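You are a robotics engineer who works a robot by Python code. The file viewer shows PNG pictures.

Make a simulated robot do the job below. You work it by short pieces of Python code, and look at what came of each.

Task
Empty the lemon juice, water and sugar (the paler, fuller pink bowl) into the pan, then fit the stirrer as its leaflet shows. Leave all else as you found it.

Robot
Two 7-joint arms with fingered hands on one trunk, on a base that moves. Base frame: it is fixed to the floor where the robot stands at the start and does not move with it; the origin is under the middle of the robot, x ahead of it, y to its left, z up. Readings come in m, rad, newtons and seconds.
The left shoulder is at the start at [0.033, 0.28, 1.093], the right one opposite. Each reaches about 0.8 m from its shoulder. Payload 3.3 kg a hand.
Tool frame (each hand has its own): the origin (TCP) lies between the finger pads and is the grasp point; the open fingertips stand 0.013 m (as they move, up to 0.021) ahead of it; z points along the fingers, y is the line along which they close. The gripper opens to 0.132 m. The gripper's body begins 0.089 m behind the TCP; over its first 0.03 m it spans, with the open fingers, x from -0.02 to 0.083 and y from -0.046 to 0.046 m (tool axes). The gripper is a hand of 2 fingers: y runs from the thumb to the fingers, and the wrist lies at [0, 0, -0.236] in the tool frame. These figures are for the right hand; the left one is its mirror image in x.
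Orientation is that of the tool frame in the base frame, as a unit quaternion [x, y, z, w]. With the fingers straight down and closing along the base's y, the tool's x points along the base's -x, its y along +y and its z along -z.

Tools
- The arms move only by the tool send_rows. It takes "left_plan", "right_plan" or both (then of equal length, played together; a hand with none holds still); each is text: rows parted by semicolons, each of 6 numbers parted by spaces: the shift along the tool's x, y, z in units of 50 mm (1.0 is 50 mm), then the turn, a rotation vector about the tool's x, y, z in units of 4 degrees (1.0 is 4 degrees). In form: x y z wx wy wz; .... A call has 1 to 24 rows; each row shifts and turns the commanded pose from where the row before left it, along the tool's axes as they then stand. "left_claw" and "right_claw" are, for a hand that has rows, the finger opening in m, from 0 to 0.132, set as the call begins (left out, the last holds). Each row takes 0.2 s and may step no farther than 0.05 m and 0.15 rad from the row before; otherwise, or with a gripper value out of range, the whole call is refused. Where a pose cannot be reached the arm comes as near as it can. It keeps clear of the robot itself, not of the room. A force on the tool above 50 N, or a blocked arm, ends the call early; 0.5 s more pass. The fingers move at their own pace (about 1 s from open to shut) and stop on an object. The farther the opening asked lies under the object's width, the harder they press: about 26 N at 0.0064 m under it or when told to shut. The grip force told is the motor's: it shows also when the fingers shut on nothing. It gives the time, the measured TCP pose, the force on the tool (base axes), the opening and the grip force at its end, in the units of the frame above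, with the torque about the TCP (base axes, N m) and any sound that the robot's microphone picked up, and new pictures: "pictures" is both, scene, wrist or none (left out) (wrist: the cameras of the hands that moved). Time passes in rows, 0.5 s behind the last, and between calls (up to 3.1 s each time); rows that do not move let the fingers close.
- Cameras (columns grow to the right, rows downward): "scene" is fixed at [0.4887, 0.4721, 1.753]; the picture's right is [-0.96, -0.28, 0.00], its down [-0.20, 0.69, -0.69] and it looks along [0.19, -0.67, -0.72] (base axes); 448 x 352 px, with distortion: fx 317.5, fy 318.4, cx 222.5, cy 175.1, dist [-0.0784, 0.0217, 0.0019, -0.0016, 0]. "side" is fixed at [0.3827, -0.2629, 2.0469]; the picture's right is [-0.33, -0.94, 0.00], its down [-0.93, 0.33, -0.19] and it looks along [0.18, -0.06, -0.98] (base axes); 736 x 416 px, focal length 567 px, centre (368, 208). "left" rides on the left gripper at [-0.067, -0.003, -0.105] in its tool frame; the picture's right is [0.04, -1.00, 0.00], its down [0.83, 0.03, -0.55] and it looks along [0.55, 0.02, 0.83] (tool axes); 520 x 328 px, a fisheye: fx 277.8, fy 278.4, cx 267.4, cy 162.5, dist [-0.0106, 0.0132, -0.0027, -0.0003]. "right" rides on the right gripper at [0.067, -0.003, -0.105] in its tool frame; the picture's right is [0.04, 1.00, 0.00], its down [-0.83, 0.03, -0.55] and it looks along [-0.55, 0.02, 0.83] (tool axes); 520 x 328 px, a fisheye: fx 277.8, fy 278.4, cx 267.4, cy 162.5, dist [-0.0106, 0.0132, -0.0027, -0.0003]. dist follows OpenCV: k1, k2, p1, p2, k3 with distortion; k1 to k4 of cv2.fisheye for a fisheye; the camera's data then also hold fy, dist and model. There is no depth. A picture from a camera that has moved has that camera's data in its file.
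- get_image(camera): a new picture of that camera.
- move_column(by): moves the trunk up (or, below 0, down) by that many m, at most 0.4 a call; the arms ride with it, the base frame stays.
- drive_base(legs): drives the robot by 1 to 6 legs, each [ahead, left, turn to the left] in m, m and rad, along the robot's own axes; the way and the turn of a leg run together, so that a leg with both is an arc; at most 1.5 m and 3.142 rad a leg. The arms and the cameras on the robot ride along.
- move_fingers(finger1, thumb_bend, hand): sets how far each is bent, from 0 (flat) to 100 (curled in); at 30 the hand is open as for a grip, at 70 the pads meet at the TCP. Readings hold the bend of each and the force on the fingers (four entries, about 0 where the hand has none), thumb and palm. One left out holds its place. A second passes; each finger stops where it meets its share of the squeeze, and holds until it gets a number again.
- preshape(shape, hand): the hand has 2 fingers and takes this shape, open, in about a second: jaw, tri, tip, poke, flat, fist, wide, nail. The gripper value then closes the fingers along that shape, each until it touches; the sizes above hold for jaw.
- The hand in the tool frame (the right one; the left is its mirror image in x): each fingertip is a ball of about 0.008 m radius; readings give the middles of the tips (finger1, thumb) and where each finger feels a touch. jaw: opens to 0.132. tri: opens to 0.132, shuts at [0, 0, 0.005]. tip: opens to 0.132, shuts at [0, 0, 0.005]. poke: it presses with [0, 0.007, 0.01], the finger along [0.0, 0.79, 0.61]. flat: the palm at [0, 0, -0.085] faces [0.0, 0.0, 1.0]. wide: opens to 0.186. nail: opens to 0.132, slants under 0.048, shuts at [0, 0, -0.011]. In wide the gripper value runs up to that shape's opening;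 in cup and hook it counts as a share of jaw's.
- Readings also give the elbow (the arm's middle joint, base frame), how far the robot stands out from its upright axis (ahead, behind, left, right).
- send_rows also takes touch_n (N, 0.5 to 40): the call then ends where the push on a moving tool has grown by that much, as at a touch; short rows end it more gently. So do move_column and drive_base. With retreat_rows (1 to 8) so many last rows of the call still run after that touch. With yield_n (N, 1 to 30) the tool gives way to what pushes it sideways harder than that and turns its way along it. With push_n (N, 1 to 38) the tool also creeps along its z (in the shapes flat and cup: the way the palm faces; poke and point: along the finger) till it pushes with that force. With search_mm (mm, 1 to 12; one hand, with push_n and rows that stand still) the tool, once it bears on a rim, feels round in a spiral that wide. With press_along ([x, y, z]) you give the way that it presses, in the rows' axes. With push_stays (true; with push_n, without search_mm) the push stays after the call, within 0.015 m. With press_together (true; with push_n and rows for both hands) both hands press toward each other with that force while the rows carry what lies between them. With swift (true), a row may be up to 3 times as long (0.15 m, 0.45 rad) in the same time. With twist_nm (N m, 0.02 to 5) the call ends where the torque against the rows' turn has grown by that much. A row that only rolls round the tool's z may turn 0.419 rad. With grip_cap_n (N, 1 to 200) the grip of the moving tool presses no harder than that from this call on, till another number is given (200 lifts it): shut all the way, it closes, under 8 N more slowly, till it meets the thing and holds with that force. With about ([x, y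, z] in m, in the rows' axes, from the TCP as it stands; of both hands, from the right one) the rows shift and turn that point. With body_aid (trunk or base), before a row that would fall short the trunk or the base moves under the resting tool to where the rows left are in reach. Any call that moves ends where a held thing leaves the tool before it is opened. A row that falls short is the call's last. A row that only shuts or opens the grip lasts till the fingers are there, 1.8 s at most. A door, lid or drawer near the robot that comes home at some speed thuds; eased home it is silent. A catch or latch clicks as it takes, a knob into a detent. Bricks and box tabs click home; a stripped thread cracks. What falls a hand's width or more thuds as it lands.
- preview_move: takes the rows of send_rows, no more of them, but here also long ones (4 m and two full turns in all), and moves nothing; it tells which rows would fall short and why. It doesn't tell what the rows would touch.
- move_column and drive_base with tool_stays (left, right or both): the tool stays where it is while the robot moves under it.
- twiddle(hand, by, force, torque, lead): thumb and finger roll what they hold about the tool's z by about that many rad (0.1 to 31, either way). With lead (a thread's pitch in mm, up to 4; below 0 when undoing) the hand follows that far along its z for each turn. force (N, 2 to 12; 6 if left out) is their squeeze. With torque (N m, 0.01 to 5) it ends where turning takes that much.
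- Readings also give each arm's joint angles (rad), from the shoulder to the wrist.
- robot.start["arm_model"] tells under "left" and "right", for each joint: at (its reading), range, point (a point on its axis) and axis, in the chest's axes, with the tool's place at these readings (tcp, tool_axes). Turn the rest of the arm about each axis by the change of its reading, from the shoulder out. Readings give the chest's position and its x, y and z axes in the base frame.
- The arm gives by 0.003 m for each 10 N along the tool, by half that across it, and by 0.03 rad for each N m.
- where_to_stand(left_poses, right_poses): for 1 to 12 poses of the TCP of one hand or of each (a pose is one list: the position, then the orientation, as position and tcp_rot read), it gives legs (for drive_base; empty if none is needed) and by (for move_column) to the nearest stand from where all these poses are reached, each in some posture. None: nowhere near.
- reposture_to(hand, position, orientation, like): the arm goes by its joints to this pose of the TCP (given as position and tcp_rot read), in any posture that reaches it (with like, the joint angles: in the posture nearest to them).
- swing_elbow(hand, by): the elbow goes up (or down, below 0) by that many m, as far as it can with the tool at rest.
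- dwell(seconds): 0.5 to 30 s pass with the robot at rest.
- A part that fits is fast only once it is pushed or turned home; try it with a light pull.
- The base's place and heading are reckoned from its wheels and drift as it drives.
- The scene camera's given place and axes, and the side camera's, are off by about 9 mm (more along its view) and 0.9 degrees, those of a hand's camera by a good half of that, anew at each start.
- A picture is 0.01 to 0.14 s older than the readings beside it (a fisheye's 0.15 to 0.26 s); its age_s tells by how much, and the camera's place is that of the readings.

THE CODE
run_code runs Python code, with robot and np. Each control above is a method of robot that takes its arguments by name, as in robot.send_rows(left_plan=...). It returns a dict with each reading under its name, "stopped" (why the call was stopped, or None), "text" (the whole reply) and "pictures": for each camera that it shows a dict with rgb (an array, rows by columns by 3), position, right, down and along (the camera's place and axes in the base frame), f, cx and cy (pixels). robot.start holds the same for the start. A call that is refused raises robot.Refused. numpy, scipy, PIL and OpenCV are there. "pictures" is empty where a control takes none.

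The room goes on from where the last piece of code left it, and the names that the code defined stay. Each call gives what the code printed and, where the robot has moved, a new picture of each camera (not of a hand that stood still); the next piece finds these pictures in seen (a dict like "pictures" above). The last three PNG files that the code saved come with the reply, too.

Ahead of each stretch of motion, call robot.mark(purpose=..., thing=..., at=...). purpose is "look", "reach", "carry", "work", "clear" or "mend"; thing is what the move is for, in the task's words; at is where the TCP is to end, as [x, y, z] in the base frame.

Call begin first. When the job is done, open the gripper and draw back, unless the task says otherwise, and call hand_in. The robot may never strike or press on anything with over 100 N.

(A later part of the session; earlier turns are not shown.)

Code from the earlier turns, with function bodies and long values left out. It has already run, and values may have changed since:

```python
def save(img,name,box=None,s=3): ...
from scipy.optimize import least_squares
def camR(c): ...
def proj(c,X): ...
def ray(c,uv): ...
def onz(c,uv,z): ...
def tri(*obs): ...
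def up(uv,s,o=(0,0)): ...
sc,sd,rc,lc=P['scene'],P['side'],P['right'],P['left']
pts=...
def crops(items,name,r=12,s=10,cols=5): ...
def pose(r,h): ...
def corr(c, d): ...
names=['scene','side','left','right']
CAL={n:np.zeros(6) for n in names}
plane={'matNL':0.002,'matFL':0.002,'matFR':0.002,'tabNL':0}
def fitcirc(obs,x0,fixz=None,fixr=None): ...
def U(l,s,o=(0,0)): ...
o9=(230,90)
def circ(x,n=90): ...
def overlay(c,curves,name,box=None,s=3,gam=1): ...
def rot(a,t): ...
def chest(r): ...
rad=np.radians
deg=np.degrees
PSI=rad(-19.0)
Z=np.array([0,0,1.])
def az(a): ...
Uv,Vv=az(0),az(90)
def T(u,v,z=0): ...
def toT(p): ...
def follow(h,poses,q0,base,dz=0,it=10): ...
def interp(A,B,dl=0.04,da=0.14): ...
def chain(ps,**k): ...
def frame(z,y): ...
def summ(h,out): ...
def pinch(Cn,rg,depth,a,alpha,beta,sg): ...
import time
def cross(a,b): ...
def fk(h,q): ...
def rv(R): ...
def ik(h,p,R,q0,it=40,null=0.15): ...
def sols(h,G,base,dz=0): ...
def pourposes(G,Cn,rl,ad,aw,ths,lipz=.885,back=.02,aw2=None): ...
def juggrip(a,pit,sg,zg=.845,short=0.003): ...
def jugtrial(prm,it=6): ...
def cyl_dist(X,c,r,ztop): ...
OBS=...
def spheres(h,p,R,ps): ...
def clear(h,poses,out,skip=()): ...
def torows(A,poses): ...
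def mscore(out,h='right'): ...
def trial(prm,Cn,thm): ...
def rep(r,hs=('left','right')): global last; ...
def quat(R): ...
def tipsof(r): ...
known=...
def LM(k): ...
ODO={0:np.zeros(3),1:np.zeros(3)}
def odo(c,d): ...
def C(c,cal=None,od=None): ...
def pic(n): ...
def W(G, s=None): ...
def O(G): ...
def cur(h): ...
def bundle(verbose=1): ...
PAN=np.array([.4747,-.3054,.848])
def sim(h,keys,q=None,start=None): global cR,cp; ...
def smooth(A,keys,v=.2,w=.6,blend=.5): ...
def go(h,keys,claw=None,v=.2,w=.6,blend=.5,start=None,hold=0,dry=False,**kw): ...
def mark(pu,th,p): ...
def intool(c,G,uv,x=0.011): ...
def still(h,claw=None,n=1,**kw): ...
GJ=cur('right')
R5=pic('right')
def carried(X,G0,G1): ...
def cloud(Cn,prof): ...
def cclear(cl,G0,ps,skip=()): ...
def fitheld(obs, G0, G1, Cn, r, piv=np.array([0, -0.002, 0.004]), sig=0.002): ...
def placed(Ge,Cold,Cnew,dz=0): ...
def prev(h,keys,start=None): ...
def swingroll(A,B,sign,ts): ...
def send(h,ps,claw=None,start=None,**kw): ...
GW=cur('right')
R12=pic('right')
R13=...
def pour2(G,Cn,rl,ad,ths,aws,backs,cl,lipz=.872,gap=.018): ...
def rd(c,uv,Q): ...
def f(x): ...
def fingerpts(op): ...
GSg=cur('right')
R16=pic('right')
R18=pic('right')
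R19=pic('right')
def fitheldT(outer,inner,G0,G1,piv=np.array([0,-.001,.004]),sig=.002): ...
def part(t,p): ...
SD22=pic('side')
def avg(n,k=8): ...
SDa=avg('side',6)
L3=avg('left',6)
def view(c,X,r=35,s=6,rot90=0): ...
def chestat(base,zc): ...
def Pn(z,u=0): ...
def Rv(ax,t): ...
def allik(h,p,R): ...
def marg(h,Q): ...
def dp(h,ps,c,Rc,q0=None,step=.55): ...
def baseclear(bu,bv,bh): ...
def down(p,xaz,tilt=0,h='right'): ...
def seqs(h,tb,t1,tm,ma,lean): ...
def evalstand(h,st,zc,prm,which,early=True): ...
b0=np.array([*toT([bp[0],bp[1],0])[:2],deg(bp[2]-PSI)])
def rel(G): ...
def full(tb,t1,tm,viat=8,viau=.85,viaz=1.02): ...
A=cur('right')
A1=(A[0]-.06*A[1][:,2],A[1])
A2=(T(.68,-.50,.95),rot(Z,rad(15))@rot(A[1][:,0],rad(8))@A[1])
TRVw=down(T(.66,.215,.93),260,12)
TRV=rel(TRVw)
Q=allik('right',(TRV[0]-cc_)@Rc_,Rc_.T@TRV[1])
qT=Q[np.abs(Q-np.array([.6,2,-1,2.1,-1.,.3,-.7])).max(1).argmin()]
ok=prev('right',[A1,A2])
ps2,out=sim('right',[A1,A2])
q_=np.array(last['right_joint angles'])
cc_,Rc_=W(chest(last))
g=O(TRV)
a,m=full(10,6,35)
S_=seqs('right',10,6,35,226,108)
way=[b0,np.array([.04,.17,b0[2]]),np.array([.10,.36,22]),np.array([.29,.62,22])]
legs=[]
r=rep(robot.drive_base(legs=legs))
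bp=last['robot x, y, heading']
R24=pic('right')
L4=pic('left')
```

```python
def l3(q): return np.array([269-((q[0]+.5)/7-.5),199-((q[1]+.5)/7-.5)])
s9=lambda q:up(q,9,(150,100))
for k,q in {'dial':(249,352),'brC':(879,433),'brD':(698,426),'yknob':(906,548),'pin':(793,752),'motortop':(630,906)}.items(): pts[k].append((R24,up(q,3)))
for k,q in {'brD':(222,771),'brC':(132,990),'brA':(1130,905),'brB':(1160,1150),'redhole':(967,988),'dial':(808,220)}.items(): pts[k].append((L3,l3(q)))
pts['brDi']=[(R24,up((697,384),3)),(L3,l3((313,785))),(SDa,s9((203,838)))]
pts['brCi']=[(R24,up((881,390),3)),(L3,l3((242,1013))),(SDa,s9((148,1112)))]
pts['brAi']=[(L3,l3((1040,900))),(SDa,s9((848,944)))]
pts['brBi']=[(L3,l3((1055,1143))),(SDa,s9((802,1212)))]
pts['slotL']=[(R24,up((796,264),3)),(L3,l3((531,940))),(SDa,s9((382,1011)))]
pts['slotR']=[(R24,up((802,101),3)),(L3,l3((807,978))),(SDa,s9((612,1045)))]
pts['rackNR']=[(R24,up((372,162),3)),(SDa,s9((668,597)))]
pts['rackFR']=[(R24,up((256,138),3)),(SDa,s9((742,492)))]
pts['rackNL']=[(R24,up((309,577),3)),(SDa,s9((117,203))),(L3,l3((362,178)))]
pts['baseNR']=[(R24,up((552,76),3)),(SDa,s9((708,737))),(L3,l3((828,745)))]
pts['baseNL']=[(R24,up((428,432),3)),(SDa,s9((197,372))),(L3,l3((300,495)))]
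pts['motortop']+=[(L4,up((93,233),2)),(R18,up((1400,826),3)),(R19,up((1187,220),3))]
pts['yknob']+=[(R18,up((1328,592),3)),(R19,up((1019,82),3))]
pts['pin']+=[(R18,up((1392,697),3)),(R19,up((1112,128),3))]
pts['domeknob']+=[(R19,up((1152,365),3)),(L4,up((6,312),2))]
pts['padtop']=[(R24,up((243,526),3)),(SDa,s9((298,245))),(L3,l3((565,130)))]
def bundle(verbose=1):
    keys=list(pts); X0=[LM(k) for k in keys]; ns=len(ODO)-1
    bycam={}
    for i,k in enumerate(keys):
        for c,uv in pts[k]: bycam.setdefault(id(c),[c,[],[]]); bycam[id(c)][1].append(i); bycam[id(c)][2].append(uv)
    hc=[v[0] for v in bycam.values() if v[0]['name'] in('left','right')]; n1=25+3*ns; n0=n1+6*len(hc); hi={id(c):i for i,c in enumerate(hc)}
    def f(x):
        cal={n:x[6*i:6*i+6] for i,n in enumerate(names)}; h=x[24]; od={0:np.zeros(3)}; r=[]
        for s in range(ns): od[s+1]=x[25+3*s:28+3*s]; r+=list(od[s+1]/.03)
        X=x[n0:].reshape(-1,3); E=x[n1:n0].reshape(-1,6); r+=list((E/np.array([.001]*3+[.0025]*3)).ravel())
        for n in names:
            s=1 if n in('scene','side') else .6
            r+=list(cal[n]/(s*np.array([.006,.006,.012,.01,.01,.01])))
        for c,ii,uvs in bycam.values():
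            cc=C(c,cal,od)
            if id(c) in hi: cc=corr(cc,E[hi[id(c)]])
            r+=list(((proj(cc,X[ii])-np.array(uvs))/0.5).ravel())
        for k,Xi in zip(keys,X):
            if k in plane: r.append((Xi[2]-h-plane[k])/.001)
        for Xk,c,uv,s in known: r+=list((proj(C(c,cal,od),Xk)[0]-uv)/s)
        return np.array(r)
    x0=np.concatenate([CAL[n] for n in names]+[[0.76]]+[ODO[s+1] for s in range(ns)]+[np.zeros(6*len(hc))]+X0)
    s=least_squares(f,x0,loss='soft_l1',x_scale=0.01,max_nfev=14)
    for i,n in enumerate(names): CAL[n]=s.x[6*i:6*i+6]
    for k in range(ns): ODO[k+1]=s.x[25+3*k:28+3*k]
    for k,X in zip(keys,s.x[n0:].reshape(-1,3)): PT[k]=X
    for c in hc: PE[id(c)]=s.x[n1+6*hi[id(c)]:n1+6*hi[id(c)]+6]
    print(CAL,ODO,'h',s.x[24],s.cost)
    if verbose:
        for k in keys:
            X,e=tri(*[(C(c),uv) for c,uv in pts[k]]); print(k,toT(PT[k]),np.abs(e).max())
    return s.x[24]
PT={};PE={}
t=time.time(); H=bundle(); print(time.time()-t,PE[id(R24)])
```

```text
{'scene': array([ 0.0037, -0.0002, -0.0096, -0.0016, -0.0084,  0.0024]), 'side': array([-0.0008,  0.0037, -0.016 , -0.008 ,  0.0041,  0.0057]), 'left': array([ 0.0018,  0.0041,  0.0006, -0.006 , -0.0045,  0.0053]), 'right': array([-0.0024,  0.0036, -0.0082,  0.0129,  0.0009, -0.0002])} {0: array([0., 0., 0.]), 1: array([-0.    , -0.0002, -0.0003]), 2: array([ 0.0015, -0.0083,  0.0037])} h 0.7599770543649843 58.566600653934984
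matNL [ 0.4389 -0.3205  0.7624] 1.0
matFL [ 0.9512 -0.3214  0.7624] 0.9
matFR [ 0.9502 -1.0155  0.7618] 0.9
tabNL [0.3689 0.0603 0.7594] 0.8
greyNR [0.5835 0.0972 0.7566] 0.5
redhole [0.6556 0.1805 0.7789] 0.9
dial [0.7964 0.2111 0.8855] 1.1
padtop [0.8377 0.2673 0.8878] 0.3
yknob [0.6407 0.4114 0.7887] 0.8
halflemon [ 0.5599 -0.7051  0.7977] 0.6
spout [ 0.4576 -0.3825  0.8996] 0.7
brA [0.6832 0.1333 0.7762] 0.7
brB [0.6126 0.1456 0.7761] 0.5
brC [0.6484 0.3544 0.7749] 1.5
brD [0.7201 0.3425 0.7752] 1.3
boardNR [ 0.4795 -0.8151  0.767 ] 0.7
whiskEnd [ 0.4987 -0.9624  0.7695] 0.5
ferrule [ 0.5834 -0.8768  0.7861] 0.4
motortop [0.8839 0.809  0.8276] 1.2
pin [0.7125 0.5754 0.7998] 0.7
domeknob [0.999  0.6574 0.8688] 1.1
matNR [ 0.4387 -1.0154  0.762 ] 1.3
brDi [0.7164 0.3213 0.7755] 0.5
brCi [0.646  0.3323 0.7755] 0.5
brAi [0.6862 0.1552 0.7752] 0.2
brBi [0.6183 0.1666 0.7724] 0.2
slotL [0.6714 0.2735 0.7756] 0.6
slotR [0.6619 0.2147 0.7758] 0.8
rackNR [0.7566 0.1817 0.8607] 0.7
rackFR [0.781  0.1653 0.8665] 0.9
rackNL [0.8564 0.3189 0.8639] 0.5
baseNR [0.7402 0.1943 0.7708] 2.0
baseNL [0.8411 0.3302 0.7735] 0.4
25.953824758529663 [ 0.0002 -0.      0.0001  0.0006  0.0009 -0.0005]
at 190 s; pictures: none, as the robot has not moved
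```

```python
BR=T(.6664,.244,.7757); BAZ=80.15
def bridge_lines(c0,a):
    e,n=az(a),az(a+90); L,Li,Wt,Wp=.1058,.0845,.036,.0205
    o=[(L,Wt),(Li,Wt),(Li,Wp),(-Li,Wp),(-Li,Wt),(-L,Wt),(-L,-Wt),(-Li,-Wt),(-Li,-Wp),(Li,-Wp),(Li,-Wt),(L,-Wt),(L,Wt)]
    def dense(o):
        o=np.array(o); o=np.vstack([np.linspace(a_,b_,8) for a_,b_ in zip(o[:-1],o[1:])]); return c0+np.outer(o[:,0],e)+np.outer(o[:,1],n)
    return [dense(o),dense([(.0298,.003),(-.0298,.003),(-.0298,-.003),(.0298,-.003),(.0298,.003)]),circ([*(c0-.0644*e+.003*Z),.0095])]
GB=down(BR+.0003*Z,BAZ+180,10); GB=(GB[0]-.004*(GB[1][:,2]+Z),GB[1])
A=cur('right'); kk=[(GB[0]-.05*GB[1][:,2],GB[1]),(GB[0],GB[1],.08,.5)]
if prev('right',kk):
    mark('reach','stirrer bridge',GB[0])
    r=go('right',kk,claw=.062,v=.15,blend=.4)
    R25=pic('right'); overlay(R25,bridge_lines(BR,BAZ),'a.png',None,3)
```

```text
every row is in reach
t 195.8 stopped: None base [0.4706, 0.5026, 0.052] chest [0.4799, 0.5047, 1.2047]
  right [0.7065, 0.0177, 0.7768] [-0.504, 0.859, 0.045, 0.078] F [0.5, 1.0, -0.5] T [0.04, -0.01, 0.03] w 0.0617 gf 0.0 q [0.386, 1.688, -1.112, 1.953, -0.7, -0.026, -0.78]
  rows 9 err mm [-1.3 -1.1  0.9] deg [ 0.25 -0.23 -0.14]
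   ["right joints allow a turn about the tool's z of: [3.665, -2.094]"]
at 196 s; pictures: scene, right, side, a.png
```

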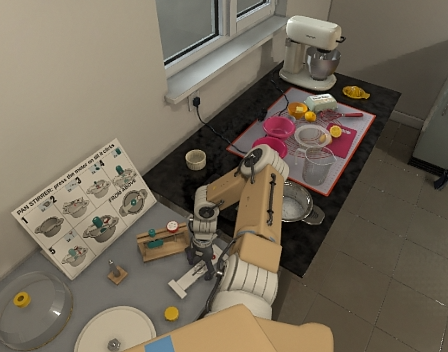

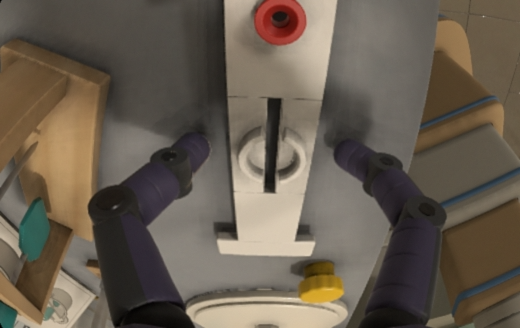

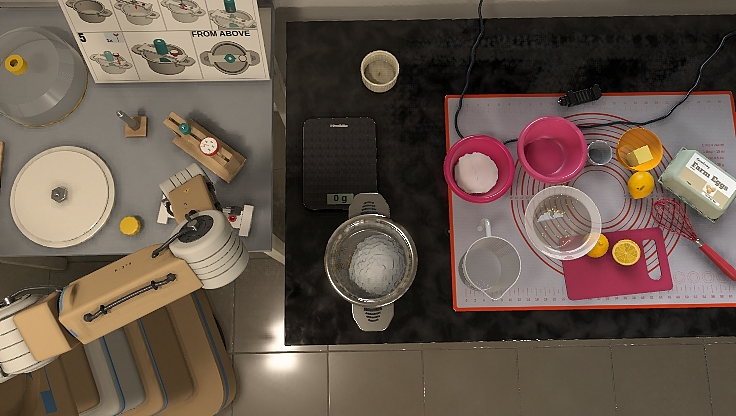

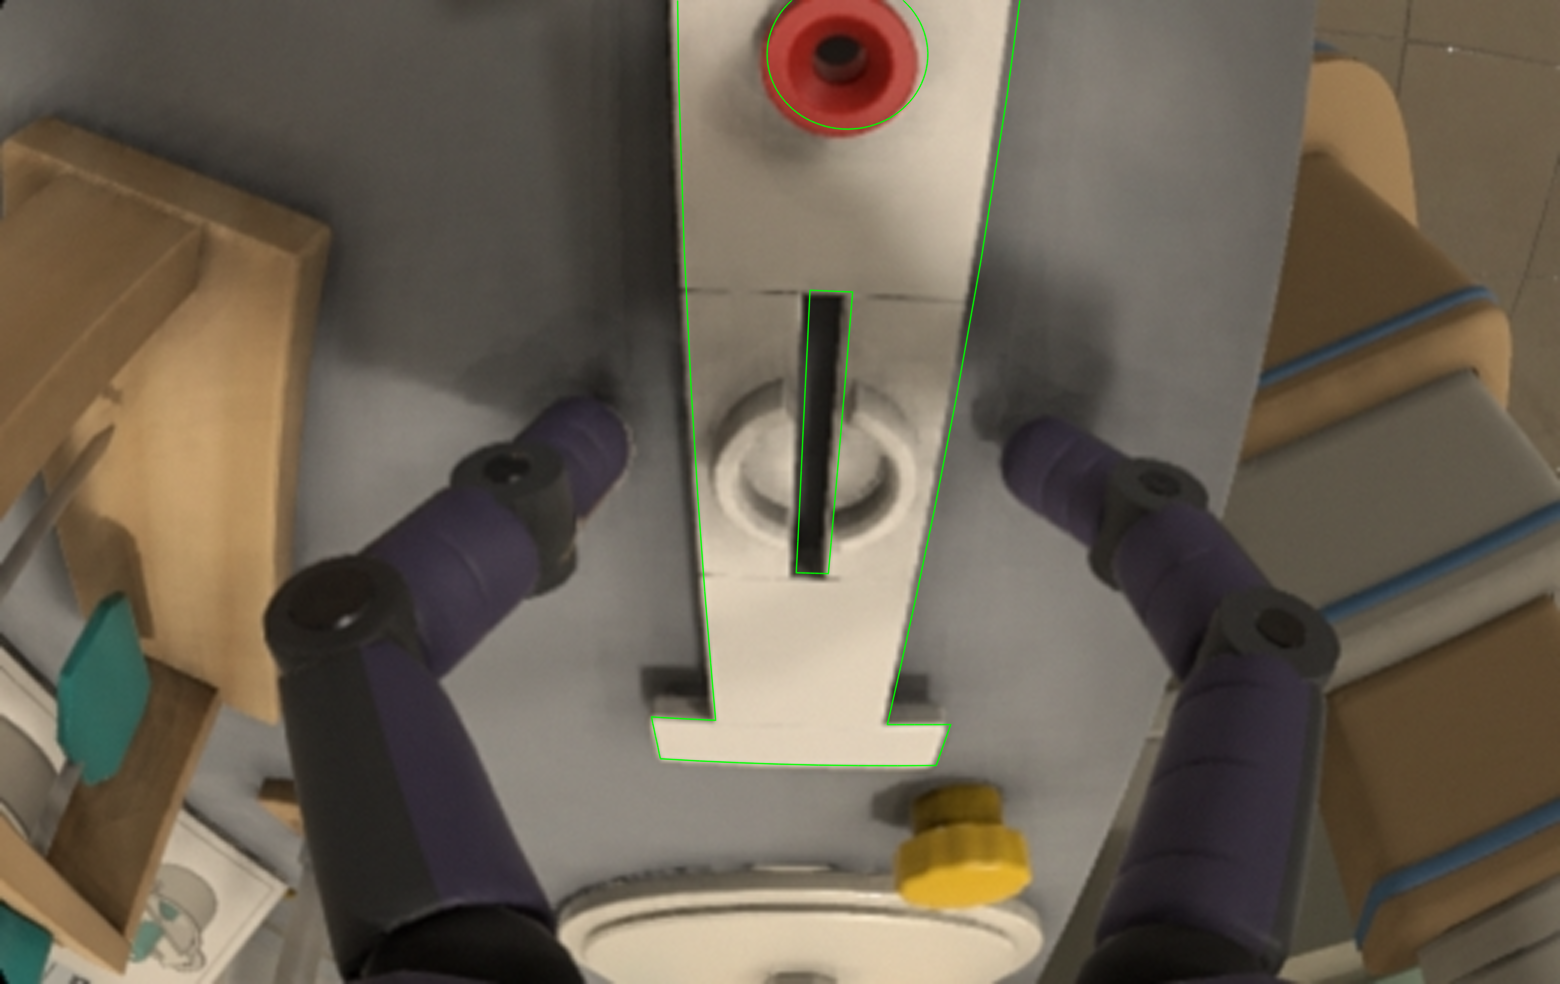

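```python
A=cur('right')
r=send('right',[(A[0]-.001*Z,A[1])]*5,claw=.025); print(r['right_finger forces'],r['right_fingertips'],r.get('right_touch'))
GBg=cur('right'); R26=pic('right'); overlay(R26,bridge_lines(BR,BAZ),'a.png',None,3)
```

```text
t 200.3 stopped: None base [0.4706, 0.5026, 0.052] chest [0.4799, 0.5046, 1.2047]
  right [0.7074, 0.0186, 0.7776] [-0.504, 0.859, 0.045, 0.078] F [0.1, 0.1, -0.3] T [0.0, -0.02, 0.01] w 0.0356 gf 25.9 q [0.382, 1.688, -1.114, 1.953, -0.695, -0.03, -0.782]
  rows 5 err mm [0.9 0.9 1.8] deg [0. 0. 0.]
[23.8, 0.0, 0.1, 0.1, 23.7, 0.0] [[0.0009, 0.0262, 0.0056], [-0.0005, -0.0245, 0.0036]] [[0.0003, 0.0205, 0.0052], [0.0003, -0.0194, 0.0043]]
at 201 s; pictures: scene, right, side, a.png
```

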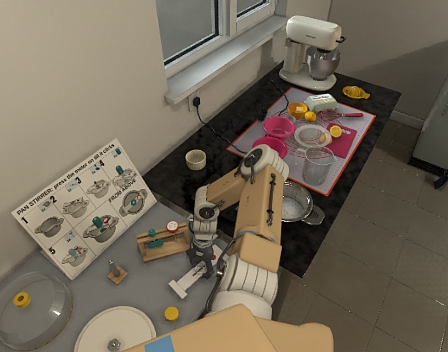

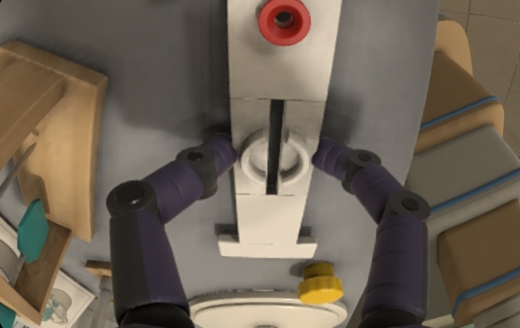

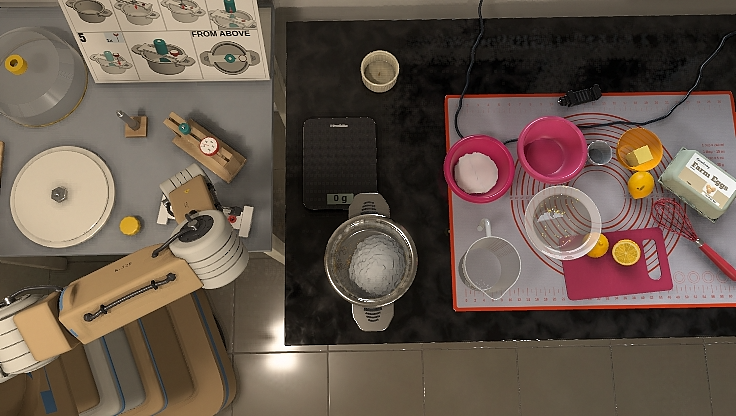

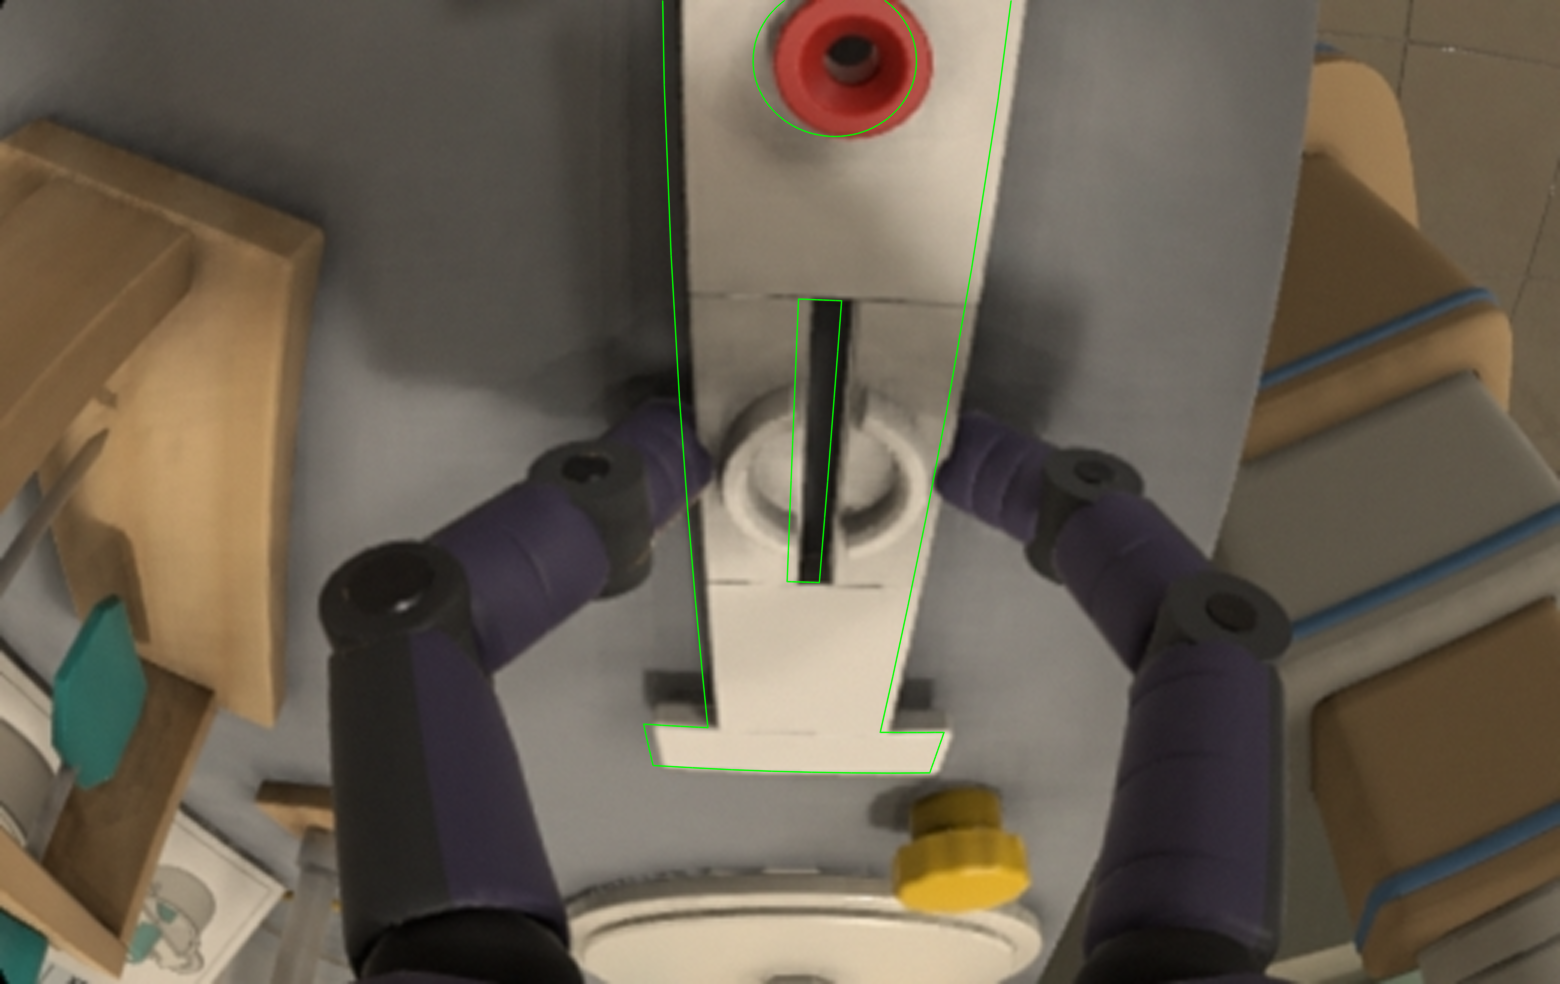

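```python
SD22b=SD22; o5=(290,170)
hf=[onz(C(SDa),up(q,5,o5),.838) for q in [(345,117),(440,115),(294,205),(503,200)]]; hn=[onz(C(SDa),up(q,5,o5),.838) for q in [(362,805),(468,804),(309,715),(521,712)]]
d=np.mean(hf,0)-np.mean(hn,0); PAZ=deg(np.arctan2(d@Vv,d@Uv)); print(PAZ,toT((np.mean(hf,0)+np.mean(hn,0))/2))
pf=fitcirc([(SDa,U([(170,450),(405,221),(641,450),(405,688),(240,285),(575,290),(240,622),(572,620)],5,o5)),(sc,U([(260,980),(500,810),(750,1025),(540,1190),(350,840),(680,890),(350,1120),(690,1140)],9,o9)),(R13,U([(700,48),(283,310),(720,556),(1150,340),(450,112),(1000,130),(400,480),(1050,490)],6,(150,0)))],[*PAN,.1]); print(pf,toT(pf[0][:3]))
def bpose(c0,a): return (np.array(c0),np.stack([az(a),az(a+90),Z],1))
def inv(G): return (-G[1].T@G[0],G[1].T)
def mul(A,B): return (A[0]+A[1]@B[0],A[1]@B[1])
def campose_tool(c,G):
    cc=C(c); R=camR(cc); c2=dict(cc); c2['position']=(cc['position']-G[0])@G[1]; c2['right'],c2['down'],c2['along']=R@G[1]; return c2
# hand camera in the tool frame, as given, with my calibration
NOM={'position':np.array([.067,-.003,-.105]),'right':np.array([.04,1,0]),'down':np.array([-.83,.03,-.55]),'along':np.array([-.55,.02,.83])}
ct=[campose_tool(c,G) for c,G in [(R26,GBg),(R12,GW),(R16,GSg),(R5,GJ)]]
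for c_ in ct: print(c_['position'],c_['along'])
tgt=PAN.copy(); tgt[2]=.848+.006+.012+.018
HB=mul(inv(GBg),bpose(BR,BAZ))
G1=mul(bpose(tgt,PAZ),inv(HB)); A=cur('right')
mid=(T(.62,.08,.925),rot(Z,rad(-35))@A[1])
kk=[(A[0]+.03*Z,A[1],.08,.5),(A[0]+.125*Z-.02*Vv-.01*Uv,A[1]),mid,(G1[0]+.025*Z,G1[1]),(G1[0],G1[1],.08,.5)]
ps=go('right',kk,v=.17,w=.6,dry=True); prev('right',kk)
clB=np.vstack([bridge_lines(BR,BAZ)[0],bridge_lines(BR-.018*Z,BAZ)[0]])
OBS['rack']=(T(.79,.2),.05,.89); OBS['rack2']=(T(.84,.28),.05,.89); OBS['yk']=(T(.641,.411),.022,.79)
print(cclear(clB,GBg,ps,['table']))
```

```text
0.8901499890296958 [ 0.5479 -0.134   0.838 ]
(array([ 0.4751, -0.3049,  0.8503,  0.0999]), np.float64(0.5398904559729804)) [ 0.5485 -0.1336  0.8503]
[ 0.068  -0.0045 -0.113 ] [-0.5408  0.025   0.8408]
[ 0.0701 -0.0068 -0.1124] [-0.5397  0.023   0.8415]
[ 0.0677 -0.0039 -0.1147] [-0.54    0.0252  0.8413]
[ 0.0667 -0.0043 -0.1146] [-0.5427  0.0219  0.8396]
rows 21
every row is in reach
{'pan': (0.016, 20), 'panh1': (0.016, 20), 'panh2': (0.016, 20), 'rack': (0.023, 8), 'yk': (0.035, 0)}
at 204 s; pictures: scene, side
```

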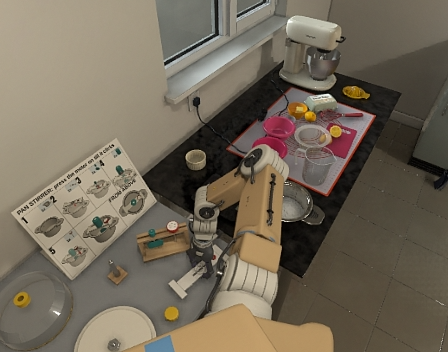

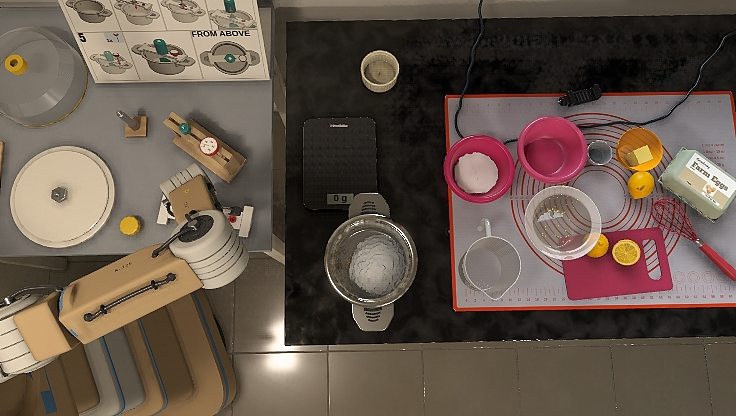

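```python
PAN=np.array([.475,-.305,.8495])
mark('carry','stirrer bridge',G1[0])
r=go('right',kk,v=.17,w=.6)
R27=avg('right',3); SD27=avg('side',3); SC27=pic('scene')
def blines(B): return [carried(l,bpose(BR,BAZ),B) for l in bridge_lines(BR,BAZ)]
cv=blines(mul(cur('right'),HB))+[circ([*PAN,.1])]
overlay(R27,cv,'a.png',None,3); overlay(SD27,cv,'b.png',(290,170,450,350),6,.8); overlay(SC27,cv,'c.png',(220,140,350,260),8,.8)
```

```text
t 208.5 stopped: None base [0.4706, 0.5026, 0.052] chest [0.4793, 0.5026, 1.2037]
  right [0.4729, -0.2995, 0.8869] [0.158, 0.983, -0.018, 0.09] F [-0.4, -0.3, -0.4] T [-0.03, -0.02, 0.01] w 0.0356 gf 25.5 q [1.014, 2.005, -2.046, 0.887, -0.559, 0.838, -0.305]
  rows 21 err mm [ 1.7 -1.2  1. ] deg [-0.37 -0.08  0.17]
   ["right joints allow a turn about the tool's z of: [3.84, -3.665]"]
at 209 s; pictures: scene, right, side, a.png, b.png, c.png
```

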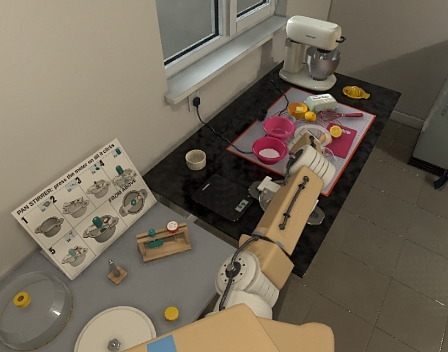

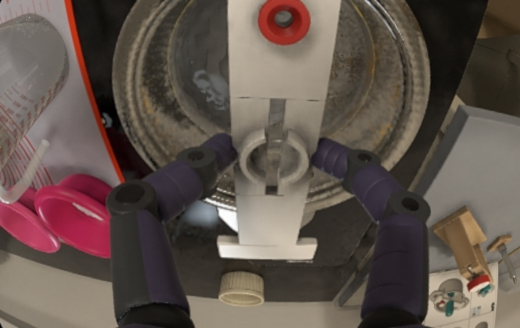

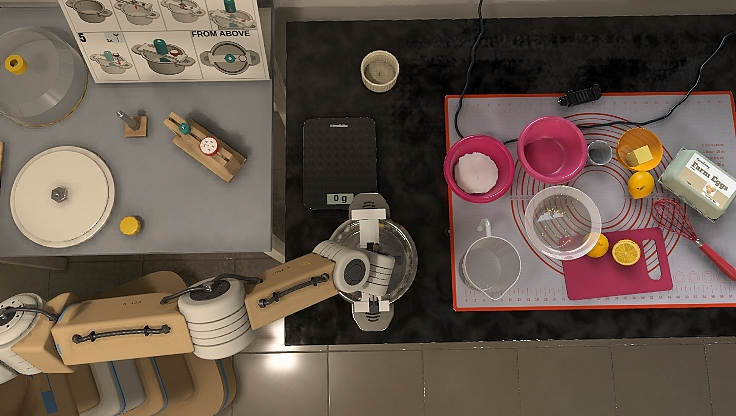

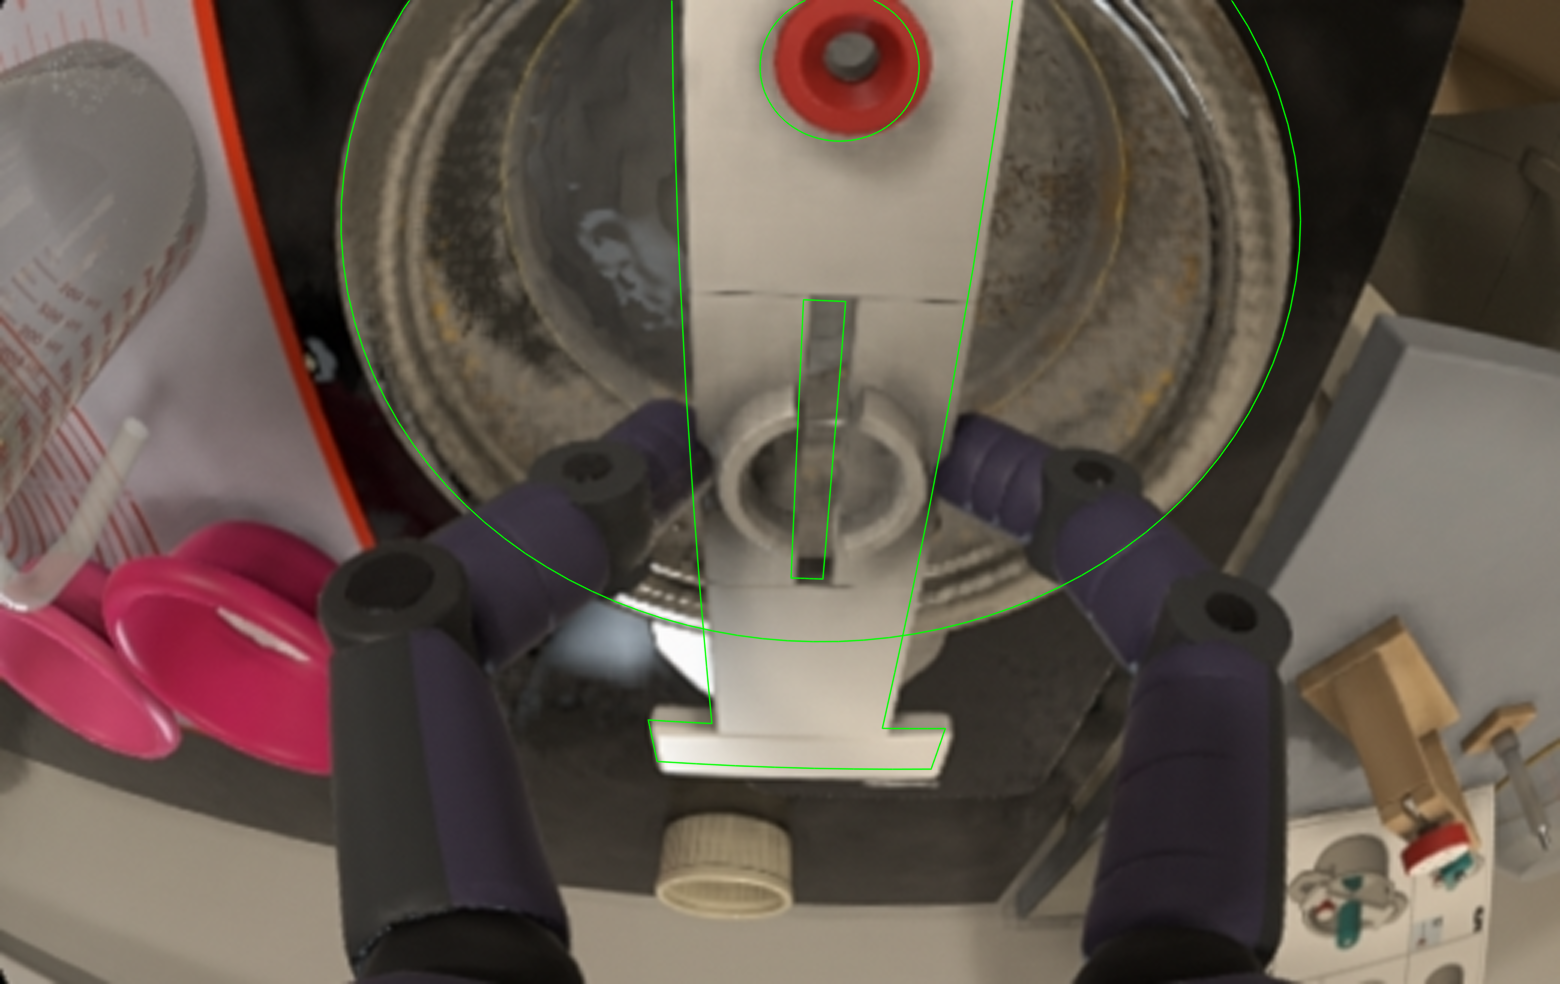

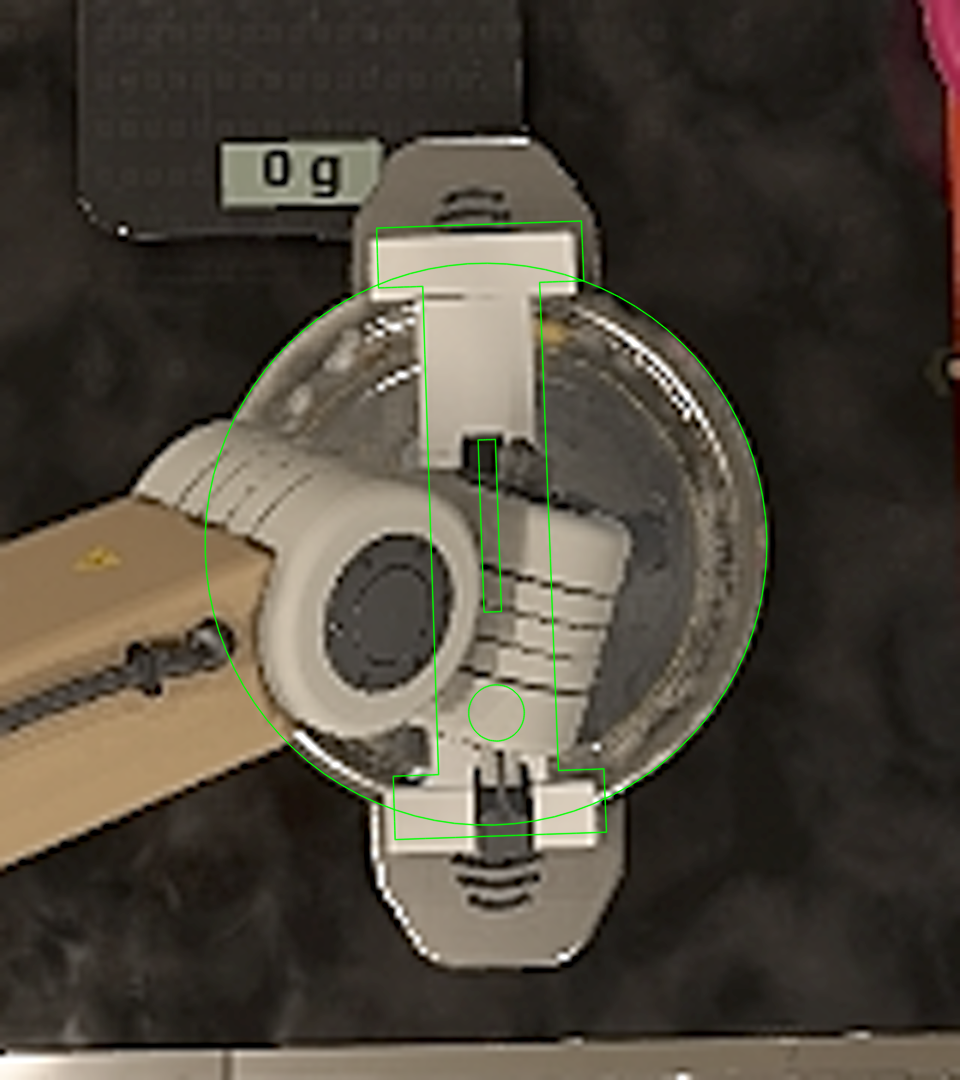

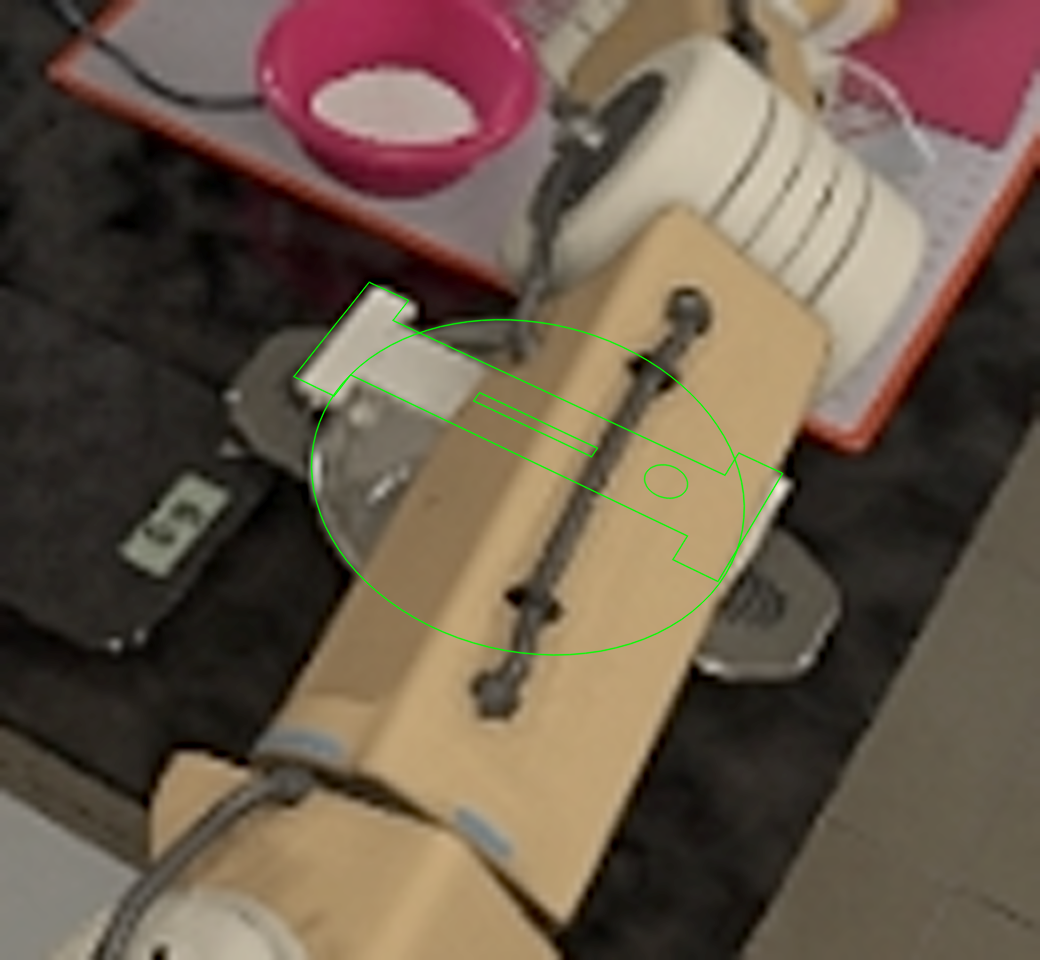

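```python
import inspect
R28=avg('right',8); SD28=avg('side',10); SC28=avg('scene',8)
save(R28,'a.png',s=3)
save(SD28,'b.png',box=(290,170,450,350),s=6)
B=mul(cur('right'),HB); print(toT(B[0]), toT(PAN))
overlay(SC28,blines(B)+[circ([*PAN,.0999])],'c.png',box=(150,90,310,230),s=6)
```

```text
[ 0.5503 -0.1348  0.885 ] [ 0.5484 -0.1337  0.8495]
at 216 s; pictures: a.png, b.png, c.png
```

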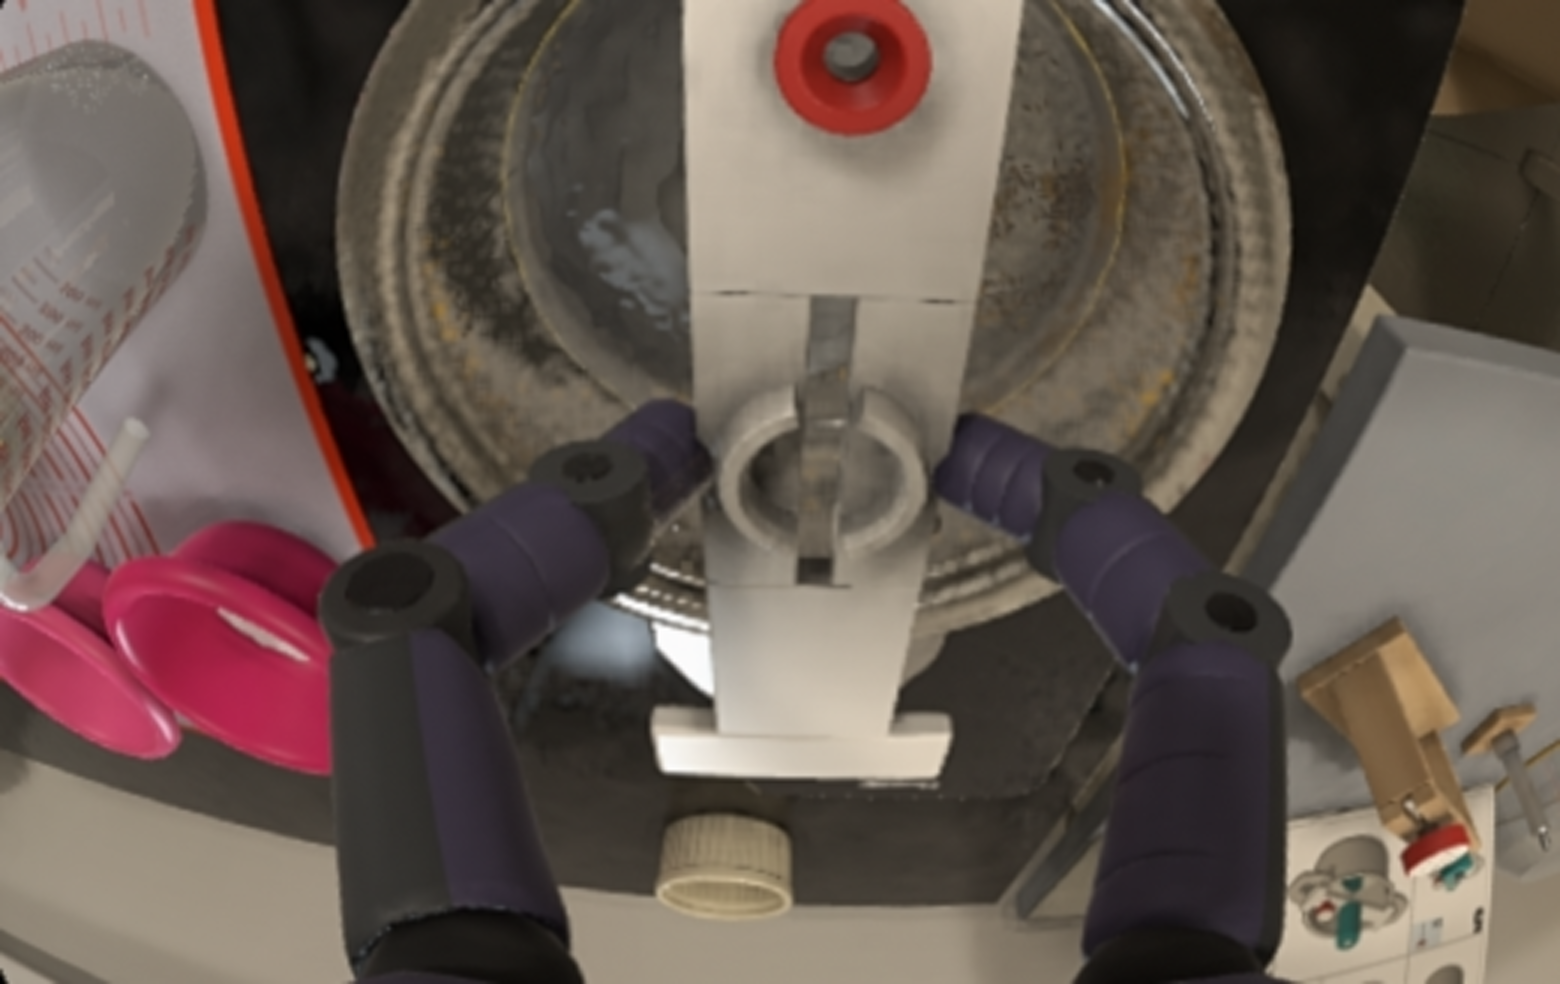

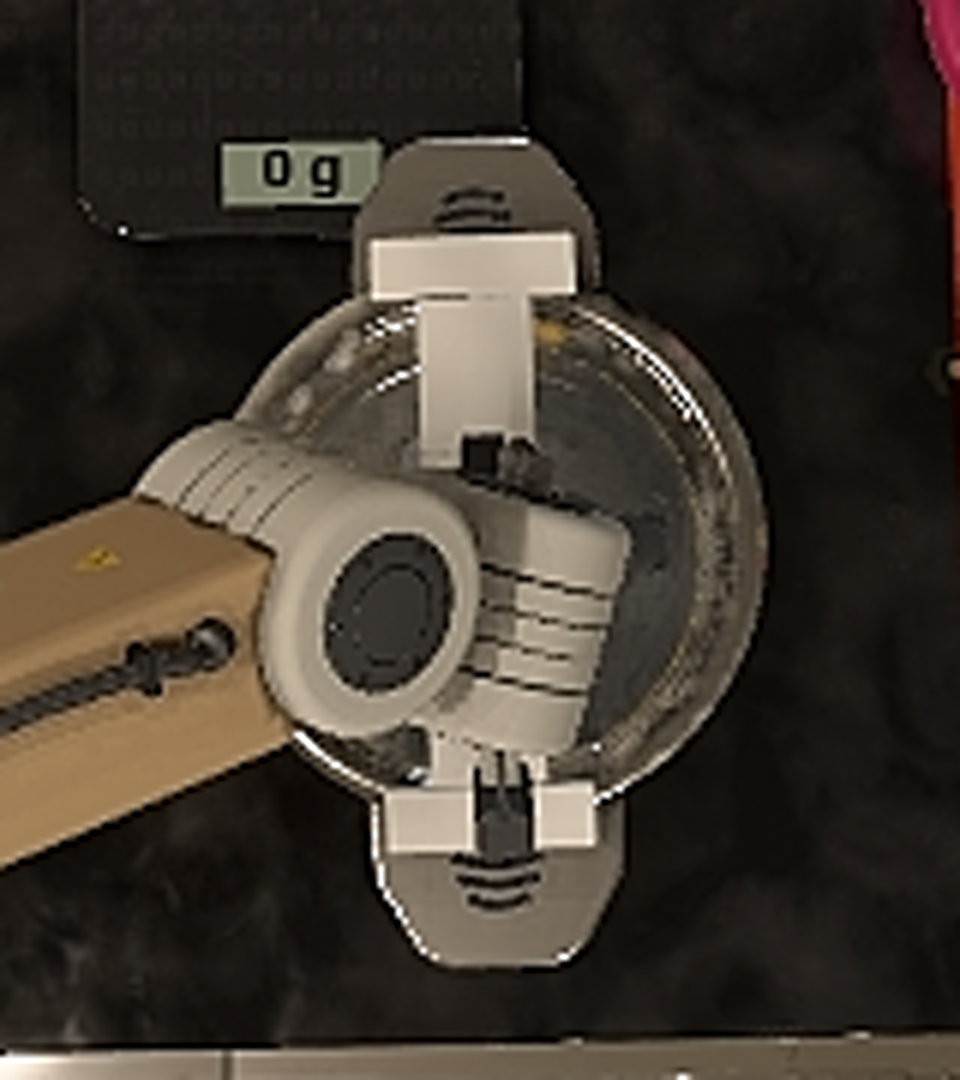

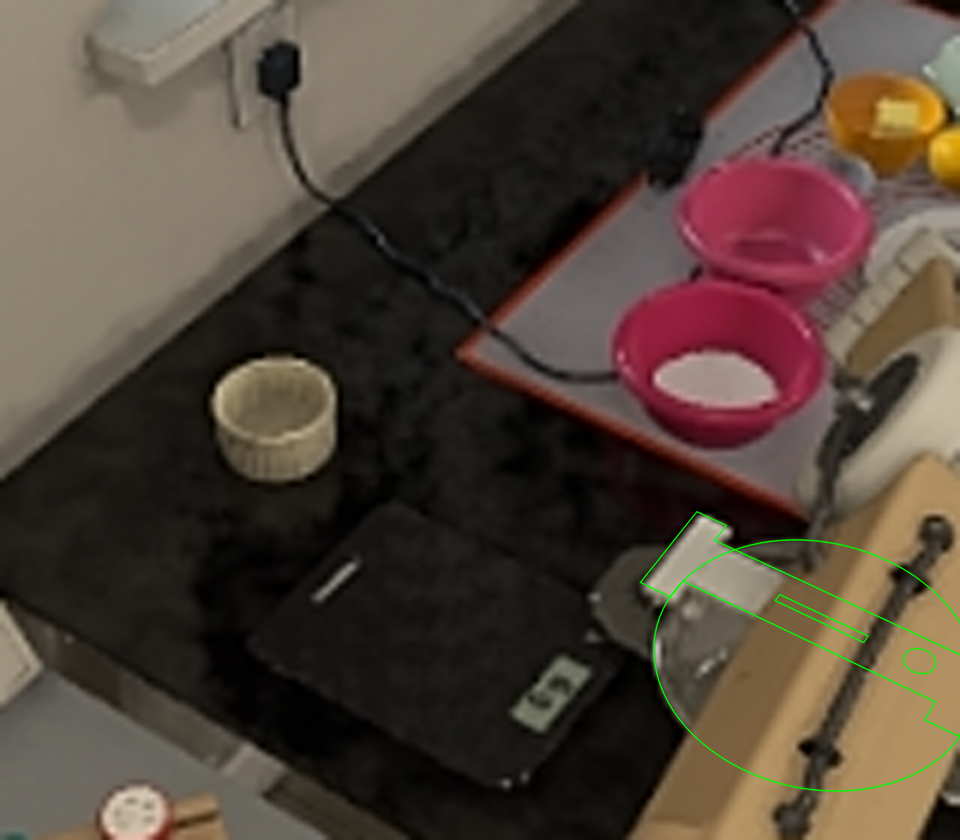

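```python
c=C(SD28); o=(290,170)
P=[onz(c,up(p,6,o),0.886) for p in [(371,238),(576,233),(388,851),(598,846)]]
for p in P: print(toT(p))
m=np.mean(P,0); print('mid',toT(m),'len',np.linalg.norm((P[0]+P[1])/2-(P[2]+P[3])/2))
d=(P[0]+P[1])/2-(P[2]+P[3])/2; print('az',deg(np.arctan2(d@Vv,d@Uv)))
rim=[(766,540),(760,480),(740,420),(700,362),(650,320),(600,297),(755,625),(725,695),(680,752),(630,792),(350,300),(300,335),(260,378),(300,745),(340,780)]
Q=np.array([onz(c,up(p,6,o),0.8495) for p in rim]); print(fitcirc(Q) if True else 0)
print(toT(PAN)); 
H=[onz(c,up(p,6,o),0.8385) for p in [(415,140),(530,138),(435,967),(560,966)]]
for p in H: print(toT(p))
print(toT(np.mean(H,0)))
Bm=bpose(m,deg(np.arctan2(d@Vv,d@Uv)))
overlay(SD28,blines(Bm)+[circ([*PAN,.0999])],'a.png',box=(290,170,450,350),s=6,gam=.7)
overlay(R28,blines(B)+[circ([*PAN,.0999])],'b.png',s=3,gam=.8)
print(c['position'],toT(c['position']))
```

```text
[ 0.6516 -0.095   0.886 ]
[ 0.6522 -0.167   0.886 ]
[ 0.4399 -0.0985  0.886 ]
[ 0.4404 -0.1699  0.886 ]
mid [ 0.546  -0.1326  0.886 ] len 0.21176582699905055
az 0.8580051592974971
Traceback (most recent call last):
  File "code87", line 8, in <module>
    Q=np.array([onz(c,up(p,6,o),0.8495) for p in rim]); print(fitcirc(Q) if True else 0)
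                                                              ~~~~~~~^^^
TypeError: fitcirc() missing 1 required positional argument: 'x0'
at 216 s; pictures: none, as the robot has not moved
```

```python
from scipy.optimize import least_squares
s_=least_squares(lambda x: np.hypot(Q[:,0]-x[0],Q[:,1]-x[1])-x[2],[PAN[0],PAN[1],.1]); print(toT([*s_.x[:2],0]),s_.x[2],np.round(s_.fun*1000,1))
print(toT(PAN)); 
H=[onz(c,up(p,6,o),0.8385) for p in [(415,140),(530,138),(435,967),(560,966)]]
for p in H: print(toT(p))
print(toT(np.mean(H,0)))
Bm=bpose(m,deg(np.arctan2(d@Vv,d@Uv)))
overlay(SD28,blines(Bm)+[circ([*PAN,.0999])],'a.png',box=(290,170,450,350),s=6,gam=.7)
overlay(R28,blines(B)+[circ([*PAN,.0999])],'b.png',s=3,gam=.8)
print(c['position'],toT(c['position']))
```

```text
[ 0.5477 -0.1346  0.    ] 0.09950935355994618 [-0.5  0.1  0.8  0.4 -0.6 -2.5 -0.4  0.2  0.7  1.6  0.7  0.9  1.2 -1.9 -0.8]
[ 0.5484 -0.1337  0.8495]
[ 0.6964 -0.1105  0.8385]
[ 0.6965 -0.1527  0.8385]
[ 0.3995 -0.1135  0.8385]
[ 0.3991 -0.1575  0.8385]
[ 0.5479 -0.1335  0.8385]
[ 0.3767 -0.2599  2.0619] [ 0.4408 -0.1231  2.0619]
at 216 s; pictures: a.png, b.png
```

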